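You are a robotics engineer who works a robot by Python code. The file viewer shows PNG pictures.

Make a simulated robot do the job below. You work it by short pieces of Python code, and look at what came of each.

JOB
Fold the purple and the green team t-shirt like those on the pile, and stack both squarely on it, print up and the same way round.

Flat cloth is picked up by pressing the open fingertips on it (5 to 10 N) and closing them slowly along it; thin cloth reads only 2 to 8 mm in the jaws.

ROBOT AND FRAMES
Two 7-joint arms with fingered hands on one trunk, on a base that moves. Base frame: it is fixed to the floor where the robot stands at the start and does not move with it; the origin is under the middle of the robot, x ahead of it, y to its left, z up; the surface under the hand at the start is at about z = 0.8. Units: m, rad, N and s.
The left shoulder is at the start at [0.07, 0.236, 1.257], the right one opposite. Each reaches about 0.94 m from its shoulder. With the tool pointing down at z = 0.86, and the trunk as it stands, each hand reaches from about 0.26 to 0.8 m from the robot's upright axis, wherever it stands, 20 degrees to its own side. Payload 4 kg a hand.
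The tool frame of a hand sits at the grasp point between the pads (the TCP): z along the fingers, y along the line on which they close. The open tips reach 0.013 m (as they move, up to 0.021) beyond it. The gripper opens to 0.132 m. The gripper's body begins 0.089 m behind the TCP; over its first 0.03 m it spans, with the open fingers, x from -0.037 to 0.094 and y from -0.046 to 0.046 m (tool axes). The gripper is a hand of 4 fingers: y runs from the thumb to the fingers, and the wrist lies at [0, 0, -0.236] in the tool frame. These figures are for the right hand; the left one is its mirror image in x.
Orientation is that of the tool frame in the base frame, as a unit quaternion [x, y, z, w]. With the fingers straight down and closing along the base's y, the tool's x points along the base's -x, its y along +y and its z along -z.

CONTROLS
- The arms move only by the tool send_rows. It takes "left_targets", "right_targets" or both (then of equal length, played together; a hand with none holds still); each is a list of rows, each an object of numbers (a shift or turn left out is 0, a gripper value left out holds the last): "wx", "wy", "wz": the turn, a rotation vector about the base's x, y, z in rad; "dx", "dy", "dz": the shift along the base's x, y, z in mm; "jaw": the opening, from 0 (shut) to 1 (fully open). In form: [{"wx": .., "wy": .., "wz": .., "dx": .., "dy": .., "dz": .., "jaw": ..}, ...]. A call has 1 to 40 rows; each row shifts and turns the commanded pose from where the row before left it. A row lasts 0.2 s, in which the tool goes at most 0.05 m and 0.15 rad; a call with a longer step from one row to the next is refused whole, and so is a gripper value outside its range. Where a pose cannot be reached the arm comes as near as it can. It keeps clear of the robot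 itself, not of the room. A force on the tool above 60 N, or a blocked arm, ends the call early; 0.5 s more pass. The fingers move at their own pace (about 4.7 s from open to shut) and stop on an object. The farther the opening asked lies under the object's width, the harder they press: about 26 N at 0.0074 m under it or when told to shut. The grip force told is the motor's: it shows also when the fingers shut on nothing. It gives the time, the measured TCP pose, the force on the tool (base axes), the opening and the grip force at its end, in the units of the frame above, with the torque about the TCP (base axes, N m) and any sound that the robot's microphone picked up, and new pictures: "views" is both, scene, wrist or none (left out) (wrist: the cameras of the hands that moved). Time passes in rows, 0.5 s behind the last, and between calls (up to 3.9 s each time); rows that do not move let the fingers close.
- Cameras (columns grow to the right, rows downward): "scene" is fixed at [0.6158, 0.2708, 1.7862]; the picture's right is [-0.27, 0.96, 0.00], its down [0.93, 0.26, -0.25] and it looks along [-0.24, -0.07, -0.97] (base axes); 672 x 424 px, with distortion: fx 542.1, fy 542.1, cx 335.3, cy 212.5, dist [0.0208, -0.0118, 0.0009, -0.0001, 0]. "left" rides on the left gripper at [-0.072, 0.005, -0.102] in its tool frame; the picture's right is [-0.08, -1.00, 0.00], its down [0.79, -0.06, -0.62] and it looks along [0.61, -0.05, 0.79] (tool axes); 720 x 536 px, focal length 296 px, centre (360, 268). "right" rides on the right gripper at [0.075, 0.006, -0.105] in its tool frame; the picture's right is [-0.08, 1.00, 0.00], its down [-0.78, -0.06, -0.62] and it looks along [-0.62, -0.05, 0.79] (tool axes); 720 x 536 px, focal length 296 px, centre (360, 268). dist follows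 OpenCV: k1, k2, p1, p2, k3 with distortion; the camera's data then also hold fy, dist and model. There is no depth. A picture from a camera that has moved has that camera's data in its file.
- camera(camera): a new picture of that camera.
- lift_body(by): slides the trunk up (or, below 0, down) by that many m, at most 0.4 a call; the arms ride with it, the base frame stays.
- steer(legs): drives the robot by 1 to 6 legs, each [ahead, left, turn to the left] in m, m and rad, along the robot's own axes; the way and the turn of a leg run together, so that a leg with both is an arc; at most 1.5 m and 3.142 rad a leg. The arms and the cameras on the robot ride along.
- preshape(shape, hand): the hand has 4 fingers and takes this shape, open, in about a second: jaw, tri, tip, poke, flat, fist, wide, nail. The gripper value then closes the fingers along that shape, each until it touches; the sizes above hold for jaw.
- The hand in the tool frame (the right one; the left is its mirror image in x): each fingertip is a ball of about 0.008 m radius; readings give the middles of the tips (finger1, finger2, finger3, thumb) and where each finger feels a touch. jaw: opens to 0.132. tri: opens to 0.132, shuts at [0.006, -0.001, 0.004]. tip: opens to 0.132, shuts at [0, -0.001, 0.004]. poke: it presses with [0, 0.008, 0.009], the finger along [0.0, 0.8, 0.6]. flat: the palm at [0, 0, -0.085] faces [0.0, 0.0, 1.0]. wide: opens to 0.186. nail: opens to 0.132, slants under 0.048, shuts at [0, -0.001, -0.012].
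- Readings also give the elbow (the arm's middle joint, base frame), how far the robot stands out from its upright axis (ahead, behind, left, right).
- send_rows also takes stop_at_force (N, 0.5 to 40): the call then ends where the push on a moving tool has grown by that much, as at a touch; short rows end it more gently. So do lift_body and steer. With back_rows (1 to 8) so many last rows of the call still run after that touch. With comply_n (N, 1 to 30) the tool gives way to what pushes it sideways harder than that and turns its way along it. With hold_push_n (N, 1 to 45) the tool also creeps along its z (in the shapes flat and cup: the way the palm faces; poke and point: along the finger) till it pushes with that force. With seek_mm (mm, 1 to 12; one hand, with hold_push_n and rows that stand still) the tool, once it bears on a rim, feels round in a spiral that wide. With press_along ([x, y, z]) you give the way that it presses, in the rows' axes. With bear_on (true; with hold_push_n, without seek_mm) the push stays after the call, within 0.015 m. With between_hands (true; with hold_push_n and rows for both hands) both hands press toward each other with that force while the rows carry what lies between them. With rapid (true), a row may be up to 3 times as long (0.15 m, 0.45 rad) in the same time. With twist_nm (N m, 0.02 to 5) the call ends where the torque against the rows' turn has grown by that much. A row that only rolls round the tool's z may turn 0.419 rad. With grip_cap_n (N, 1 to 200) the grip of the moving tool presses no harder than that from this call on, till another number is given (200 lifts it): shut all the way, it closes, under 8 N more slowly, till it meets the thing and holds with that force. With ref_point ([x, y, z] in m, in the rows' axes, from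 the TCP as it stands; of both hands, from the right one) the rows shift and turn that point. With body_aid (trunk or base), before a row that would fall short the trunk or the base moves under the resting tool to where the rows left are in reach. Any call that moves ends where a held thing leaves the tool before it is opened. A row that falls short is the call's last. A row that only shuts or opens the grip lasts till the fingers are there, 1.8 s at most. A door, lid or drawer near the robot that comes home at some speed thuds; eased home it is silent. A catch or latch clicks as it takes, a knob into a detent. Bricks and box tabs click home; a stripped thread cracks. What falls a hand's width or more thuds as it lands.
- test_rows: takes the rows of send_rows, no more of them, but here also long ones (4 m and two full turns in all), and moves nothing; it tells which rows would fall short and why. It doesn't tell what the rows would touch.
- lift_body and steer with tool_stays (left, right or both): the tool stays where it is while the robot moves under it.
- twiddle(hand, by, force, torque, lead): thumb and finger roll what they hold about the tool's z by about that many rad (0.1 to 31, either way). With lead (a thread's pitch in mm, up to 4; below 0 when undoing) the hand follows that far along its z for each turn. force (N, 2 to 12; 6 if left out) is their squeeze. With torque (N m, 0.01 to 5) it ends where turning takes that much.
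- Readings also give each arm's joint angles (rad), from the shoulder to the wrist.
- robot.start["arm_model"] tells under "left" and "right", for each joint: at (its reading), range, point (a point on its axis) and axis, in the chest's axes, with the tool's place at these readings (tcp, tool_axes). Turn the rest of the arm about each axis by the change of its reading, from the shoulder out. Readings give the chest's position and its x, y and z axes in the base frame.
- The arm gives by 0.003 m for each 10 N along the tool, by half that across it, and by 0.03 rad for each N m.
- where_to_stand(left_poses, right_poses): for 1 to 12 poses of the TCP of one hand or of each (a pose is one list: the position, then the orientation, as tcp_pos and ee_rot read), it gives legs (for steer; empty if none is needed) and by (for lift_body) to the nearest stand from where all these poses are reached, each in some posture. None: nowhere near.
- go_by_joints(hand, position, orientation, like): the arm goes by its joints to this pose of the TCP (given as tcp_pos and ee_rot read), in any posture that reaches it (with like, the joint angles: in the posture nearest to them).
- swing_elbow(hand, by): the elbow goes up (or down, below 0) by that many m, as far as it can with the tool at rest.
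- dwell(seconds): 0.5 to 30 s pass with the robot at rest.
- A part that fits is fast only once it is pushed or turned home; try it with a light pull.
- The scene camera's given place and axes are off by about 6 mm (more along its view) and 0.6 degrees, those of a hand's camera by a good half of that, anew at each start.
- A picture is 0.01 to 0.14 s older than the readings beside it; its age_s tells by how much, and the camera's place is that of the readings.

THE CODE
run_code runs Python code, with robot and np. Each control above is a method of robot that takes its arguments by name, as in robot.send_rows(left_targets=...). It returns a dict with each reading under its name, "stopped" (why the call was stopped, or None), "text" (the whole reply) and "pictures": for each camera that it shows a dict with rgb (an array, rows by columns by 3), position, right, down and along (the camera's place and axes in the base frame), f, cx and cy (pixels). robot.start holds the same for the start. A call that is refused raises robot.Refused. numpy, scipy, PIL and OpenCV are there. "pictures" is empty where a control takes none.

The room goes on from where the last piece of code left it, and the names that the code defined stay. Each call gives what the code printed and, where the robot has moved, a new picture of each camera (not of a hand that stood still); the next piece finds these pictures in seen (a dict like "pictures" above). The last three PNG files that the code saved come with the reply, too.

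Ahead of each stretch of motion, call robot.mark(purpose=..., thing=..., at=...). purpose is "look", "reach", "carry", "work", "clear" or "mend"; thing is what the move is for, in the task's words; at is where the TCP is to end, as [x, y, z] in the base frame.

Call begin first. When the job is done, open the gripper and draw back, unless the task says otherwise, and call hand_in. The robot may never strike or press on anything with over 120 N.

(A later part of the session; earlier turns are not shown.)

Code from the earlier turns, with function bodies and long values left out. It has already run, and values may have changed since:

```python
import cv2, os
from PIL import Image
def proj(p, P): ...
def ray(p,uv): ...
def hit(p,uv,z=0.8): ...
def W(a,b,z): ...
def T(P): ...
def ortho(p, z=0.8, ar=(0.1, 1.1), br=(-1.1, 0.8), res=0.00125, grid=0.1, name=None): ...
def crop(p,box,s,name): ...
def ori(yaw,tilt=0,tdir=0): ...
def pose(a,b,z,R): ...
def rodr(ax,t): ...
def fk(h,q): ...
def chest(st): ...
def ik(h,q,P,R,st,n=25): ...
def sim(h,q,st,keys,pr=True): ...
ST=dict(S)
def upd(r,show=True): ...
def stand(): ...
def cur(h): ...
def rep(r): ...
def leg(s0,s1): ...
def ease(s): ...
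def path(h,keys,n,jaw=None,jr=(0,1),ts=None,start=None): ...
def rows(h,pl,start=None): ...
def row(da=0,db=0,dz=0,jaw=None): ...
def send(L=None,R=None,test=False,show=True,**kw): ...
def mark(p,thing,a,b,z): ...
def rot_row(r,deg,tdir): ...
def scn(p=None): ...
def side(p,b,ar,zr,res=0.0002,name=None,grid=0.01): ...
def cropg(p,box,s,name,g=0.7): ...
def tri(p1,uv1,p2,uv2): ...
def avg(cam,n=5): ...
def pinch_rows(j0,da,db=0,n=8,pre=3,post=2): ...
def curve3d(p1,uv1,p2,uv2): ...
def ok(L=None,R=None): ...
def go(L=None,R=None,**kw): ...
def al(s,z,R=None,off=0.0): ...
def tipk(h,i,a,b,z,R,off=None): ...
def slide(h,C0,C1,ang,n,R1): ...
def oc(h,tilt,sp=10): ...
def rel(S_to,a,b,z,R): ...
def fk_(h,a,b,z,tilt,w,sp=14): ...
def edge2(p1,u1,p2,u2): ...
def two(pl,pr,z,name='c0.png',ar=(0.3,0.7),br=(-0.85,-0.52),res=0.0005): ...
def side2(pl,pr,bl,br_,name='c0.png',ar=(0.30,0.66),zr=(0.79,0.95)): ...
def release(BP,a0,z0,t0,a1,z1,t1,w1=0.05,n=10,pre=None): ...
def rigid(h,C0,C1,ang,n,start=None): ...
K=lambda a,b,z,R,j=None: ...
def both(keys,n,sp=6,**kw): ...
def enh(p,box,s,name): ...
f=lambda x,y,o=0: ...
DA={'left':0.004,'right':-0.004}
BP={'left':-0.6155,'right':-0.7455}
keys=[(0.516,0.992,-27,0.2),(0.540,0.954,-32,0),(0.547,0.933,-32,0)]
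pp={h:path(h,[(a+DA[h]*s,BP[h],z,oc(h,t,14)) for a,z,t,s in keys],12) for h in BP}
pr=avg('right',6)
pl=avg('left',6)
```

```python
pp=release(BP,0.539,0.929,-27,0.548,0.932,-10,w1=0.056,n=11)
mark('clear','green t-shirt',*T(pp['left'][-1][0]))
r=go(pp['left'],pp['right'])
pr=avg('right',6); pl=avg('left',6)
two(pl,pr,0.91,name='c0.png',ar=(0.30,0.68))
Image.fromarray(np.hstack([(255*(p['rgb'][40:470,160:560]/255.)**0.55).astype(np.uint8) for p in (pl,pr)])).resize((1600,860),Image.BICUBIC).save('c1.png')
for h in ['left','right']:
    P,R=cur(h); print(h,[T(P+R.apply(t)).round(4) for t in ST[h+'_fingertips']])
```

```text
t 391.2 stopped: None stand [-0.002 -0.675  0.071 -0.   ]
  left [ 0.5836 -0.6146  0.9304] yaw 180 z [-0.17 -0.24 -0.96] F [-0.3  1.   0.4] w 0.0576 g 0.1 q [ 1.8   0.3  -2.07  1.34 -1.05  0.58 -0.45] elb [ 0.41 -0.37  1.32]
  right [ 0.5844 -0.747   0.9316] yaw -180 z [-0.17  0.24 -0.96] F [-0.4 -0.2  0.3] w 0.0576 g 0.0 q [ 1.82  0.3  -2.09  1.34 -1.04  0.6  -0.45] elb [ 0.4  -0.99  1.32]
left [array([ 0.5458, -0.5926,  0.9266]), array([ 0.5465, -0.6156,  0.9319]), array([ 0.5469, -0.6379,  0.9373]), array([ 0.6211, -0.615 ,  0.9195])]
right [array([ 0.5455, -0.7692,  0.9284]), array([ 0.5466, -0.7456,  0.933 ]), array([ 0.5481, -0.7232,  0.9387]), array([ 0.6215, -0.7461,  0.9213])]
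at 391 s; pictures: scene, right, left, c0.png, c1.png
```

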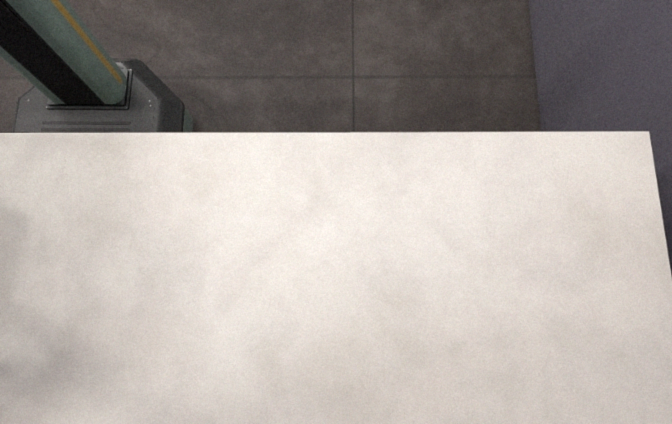

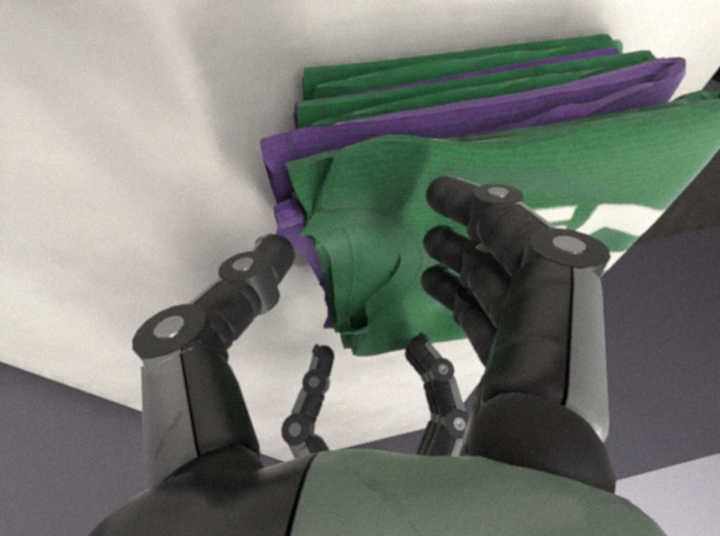

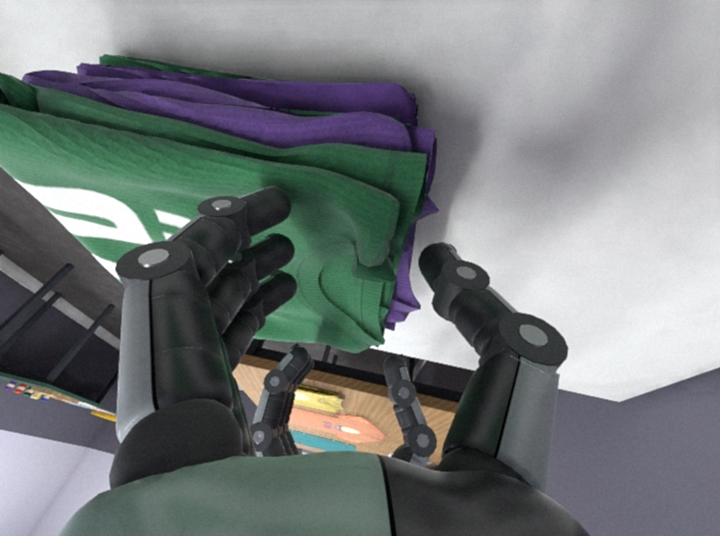

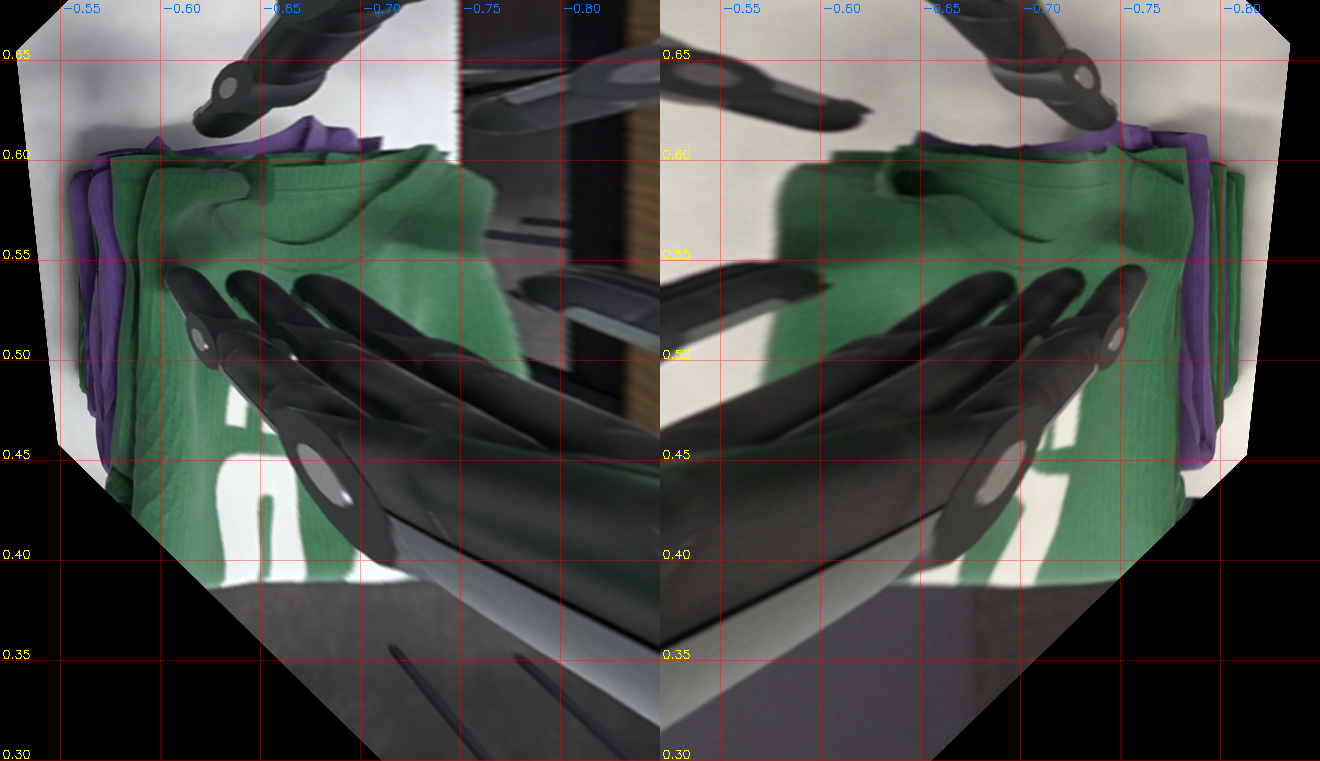

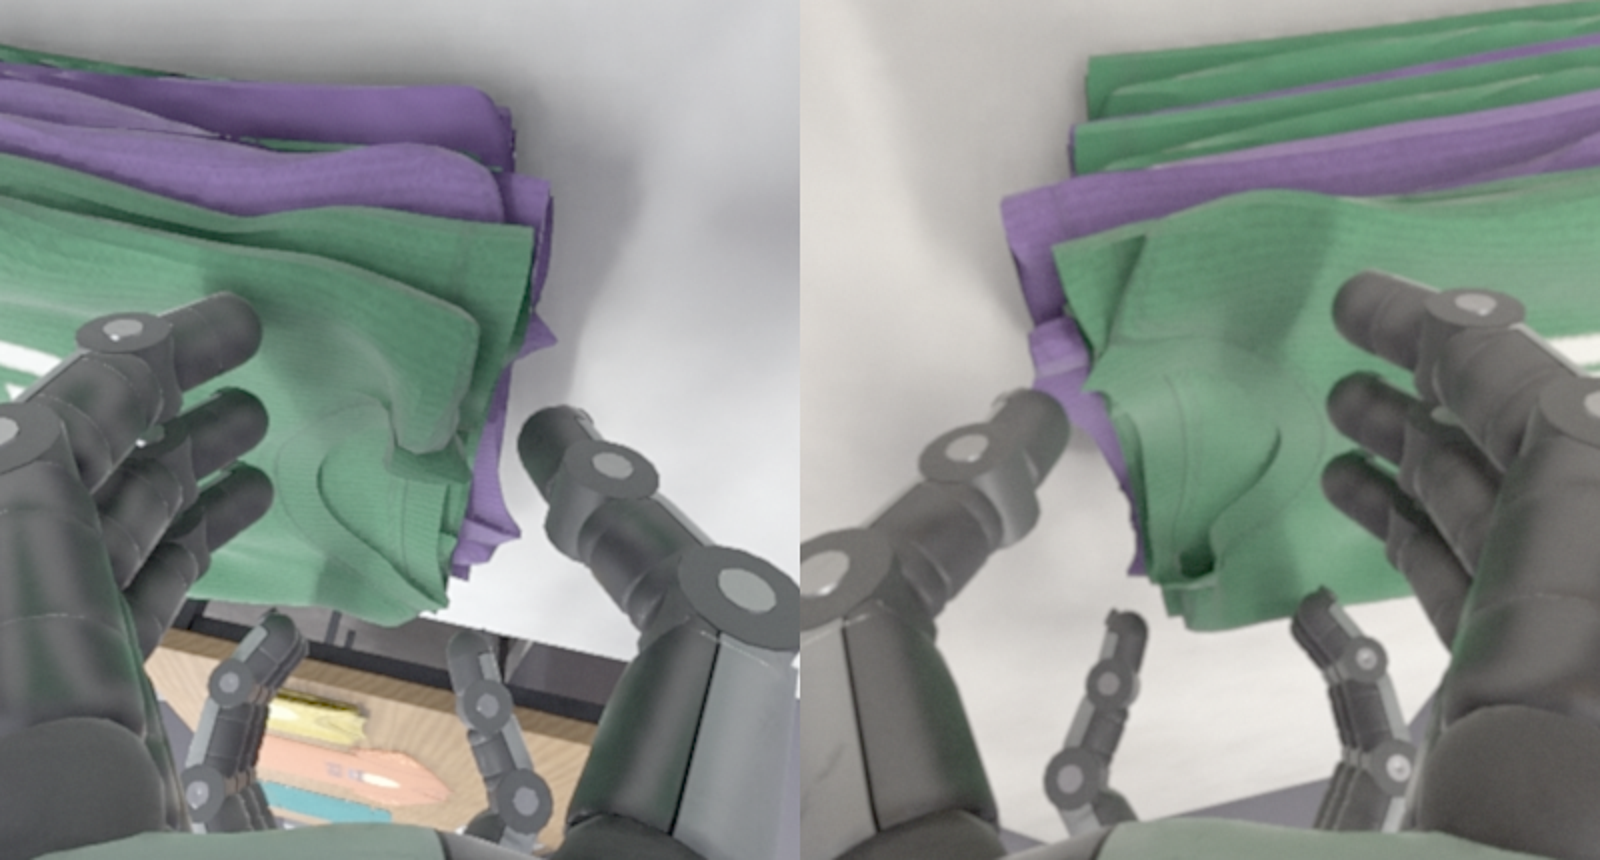

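```python
pr=avg('right',12); pl=avg('left',12)
enh(pl,(300,170,440,320),7,'c1.png'); enh(pr,(310,280,410,370),10,'c2.png')
print(tri(pl,(370,266),pr,(356,332)),tri(pl,(393,280),pr,(340,331)),tri(pl,(354,275),pr,(368,328)),tri(pl,(379,345),pr,(303,233)),tri(pl,(398,202),pr,(354,354)))
```

```text
(array([ 0.59  , -0.6391,  0.914 ]), 0.0038) (array([ 0.6024, -0.6468,  0.9142]), 0.0017) (array([ 0.5816, -0.6462,  0.9164]), 0.0022) (array([ 0.6066, -0.7439,  0.9086]), 0.0029) (array([ 0.5961, -0.5962,  0.9126]), 0.002)
at 391 s; pictures: c1.png, c2.png
```

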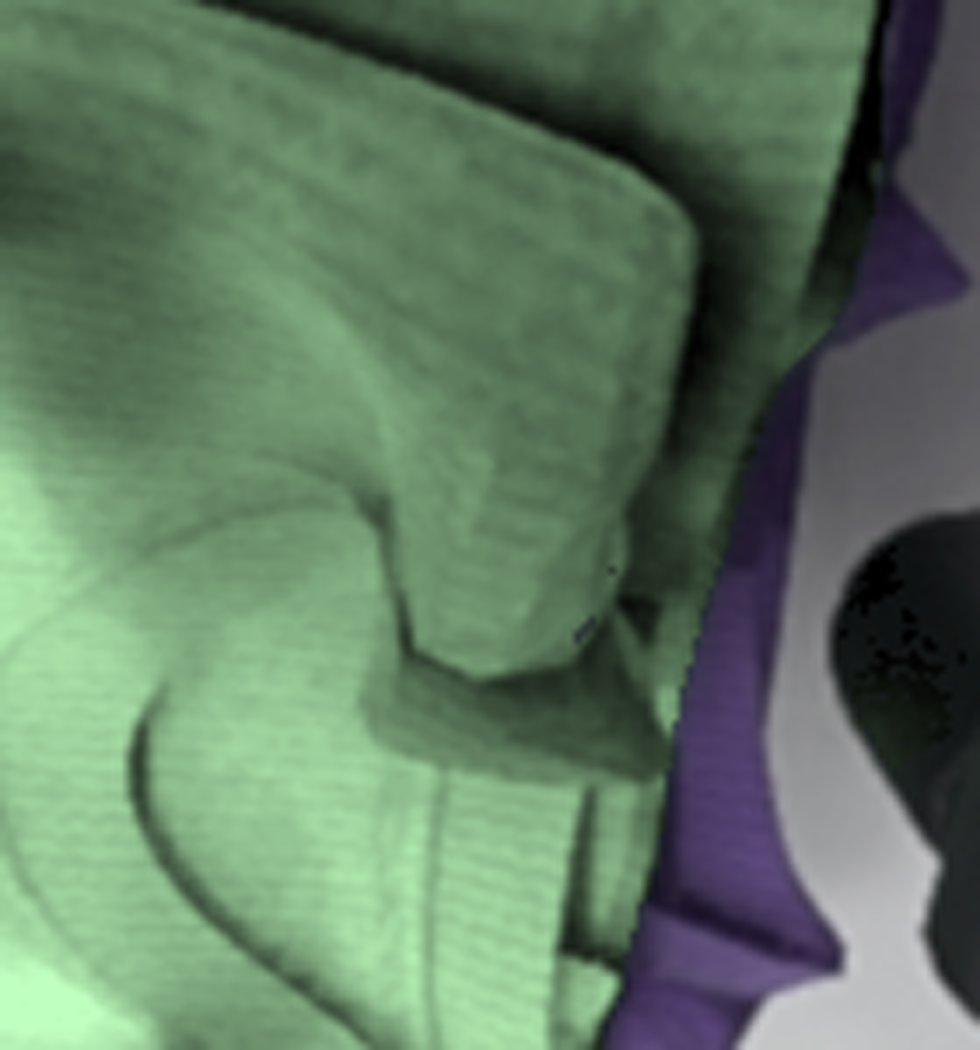

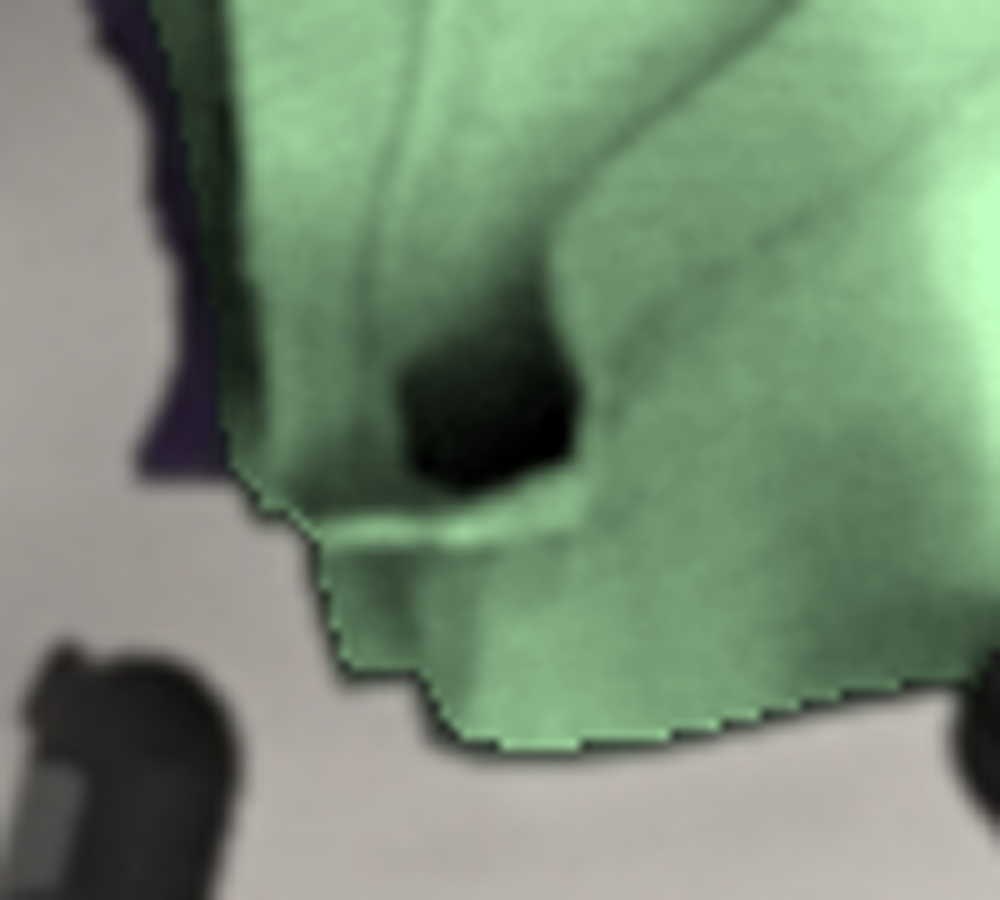

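```python
BE={'left':-0.60,'right':-0.76}
pp={h:path(h,[(0.582,BP[h],0.975,oc(h,-10,14)),(0.52,(BP[h]+BE[h])/2,1.06,oc(h,-4,16)),(0.42,BE[h],1.10,oc(h,8,14))],16) for h in BP}
mark('clear','green t-shirt',0.42,-0.60,1.10)
r=go(pp['left'],pp['right'])
pr=avg('right',8); pl=avg('left',8)
two(pl,pr,0.91,name='c0.png',ar=(0.30,0.68))
```

```text
t 395.7 stopped: None stand [-0.002 -0.675  0.071 -0.   ]
  left [ 0.4201 -0.5993  1.1   ] yaw -180 z [ 0.14 -0.24 -0.96] F [-0.3  1.   0.3] w 0.0592 g 0.0 q [ 2.19  0.7  -1.76  2.3  -1.16  0.34  0.12] elb [ 0.31 -0.24  1.42]
  right [ 0.4198 -0.7592  1.1002] yaw 180 z [ 0.13  0.25 -0.96] F [-0.1 -0.8 -0.4] w 0.0592 g 0.0 q [ 2.19  0.7  -1.75  2.3  -1.16  0.34  0.11] elb [ 0.31 -1.12  1.42]
at 396 s; pictures: scene, right, left, c0.png
```

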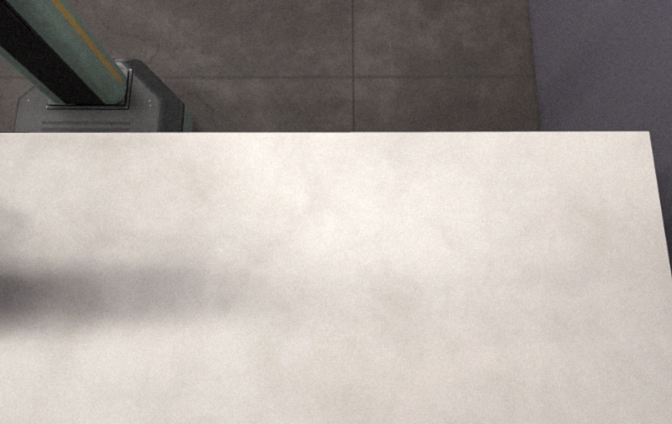

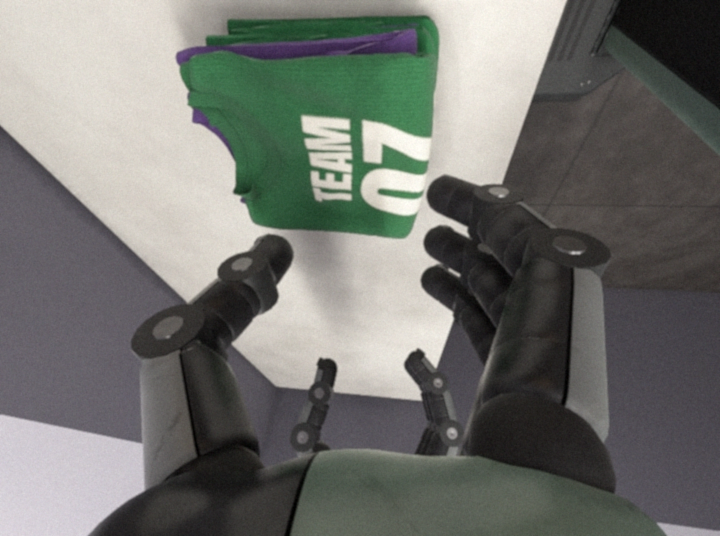

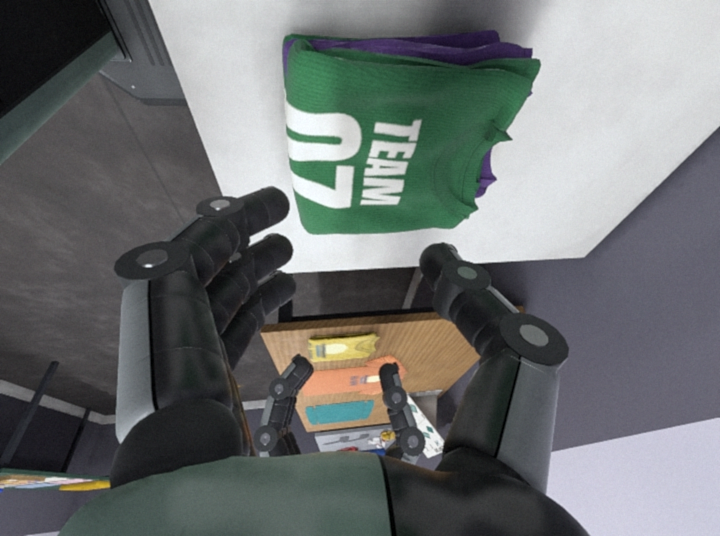

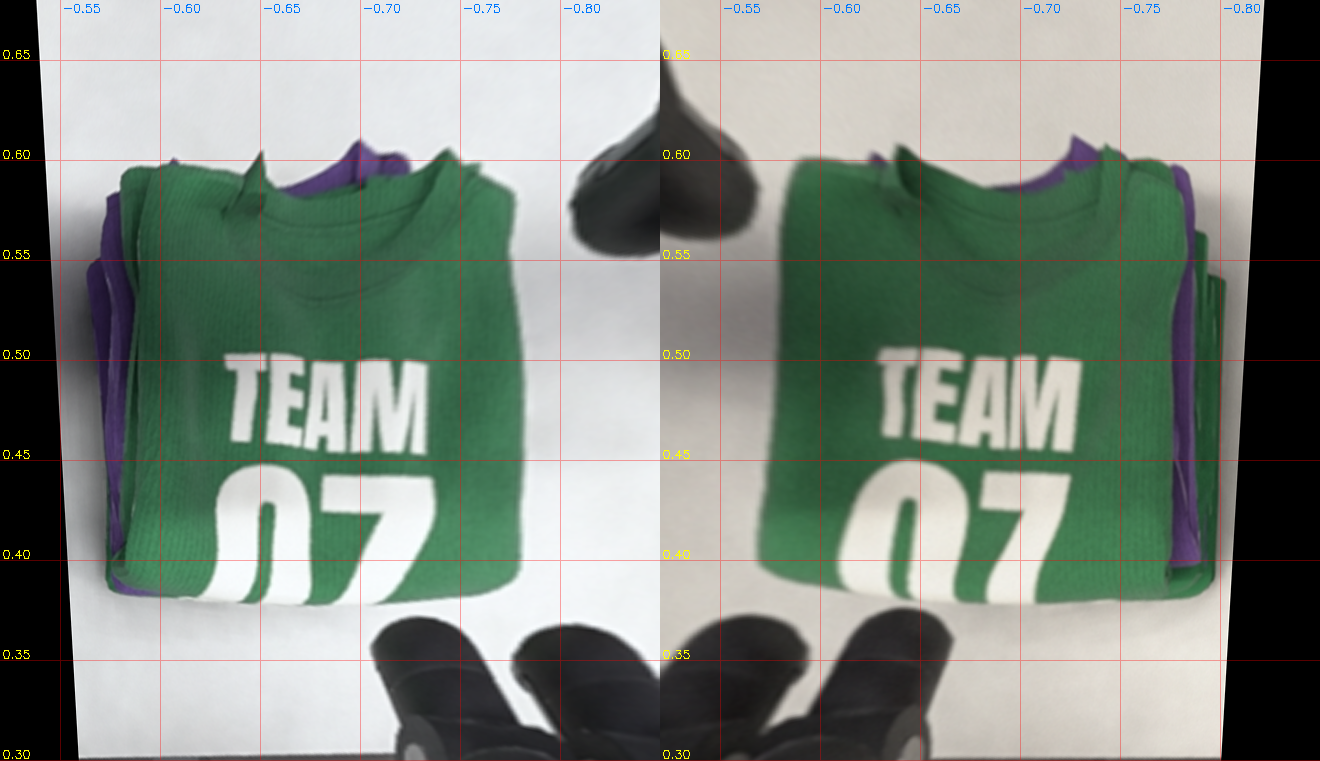

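```python
p0,q0=pl,pr
upd(robot.dwell(seconds=4),False)
pr=avg('right',8); pl=avg('left',8)
for a,b in ((p0,pl),(q0,pr)):
    A_=ortho(a,z=0.91,ar=(0.35,0.64),br=(-0.82,-0.54),res=0.001,grid=0); B_=ortho(b,z=0.91,ar=(0.35,0.64),br=(-0.82,-0.54),res=0.001,grid=0)
    fl=cv2.calcOpticalFlowFarneback(cv2.cvtColor(A_,cv2.COLOR_RGB2GRAY),cv2.cvtColor(B_,cv2.COLOR_RGB2GRAY),None,0.5,3,21,3,5,1.2,0)
    print('shift mm (median, 99%)',np.percentile(np.linalg.norm(fl[35:260,40:240],axis=2),[50,99]).round(2))
print('T top-left',tri(pl,(422,120),pr,(317,203)),'M top-right',tri(pl,(399,206),pr,(301,116)))
print('collar tips',tri(pl,(512,139),pr,(233,193)),tri(pl,(479,209),pr,(188,105)))
```

```text
shift mm (median, 99%) [0.08 0.27]
shift mm (median, 99%) [0.05 0.61]
T top-left (array([ 0.5024, -0.6302,  0.9154]), 0.0007) M top-right (array([ 0.4986, -0.7317,  0.9151]), 0.0015)
collar tips (array([ 0.6001, -0.6463,  0.9181]), 0.0027) (array([ 0.6067, -0.7428,  0.9114]), 0.0001)
at 400 s; pictures: scene
```

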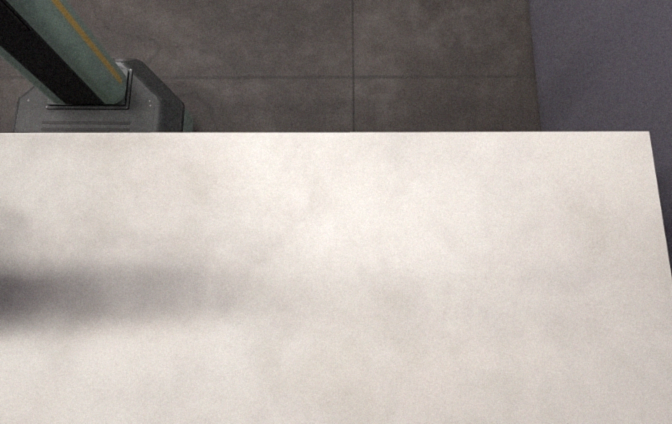

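Request:
hand_in()

```text
Handed in.
```

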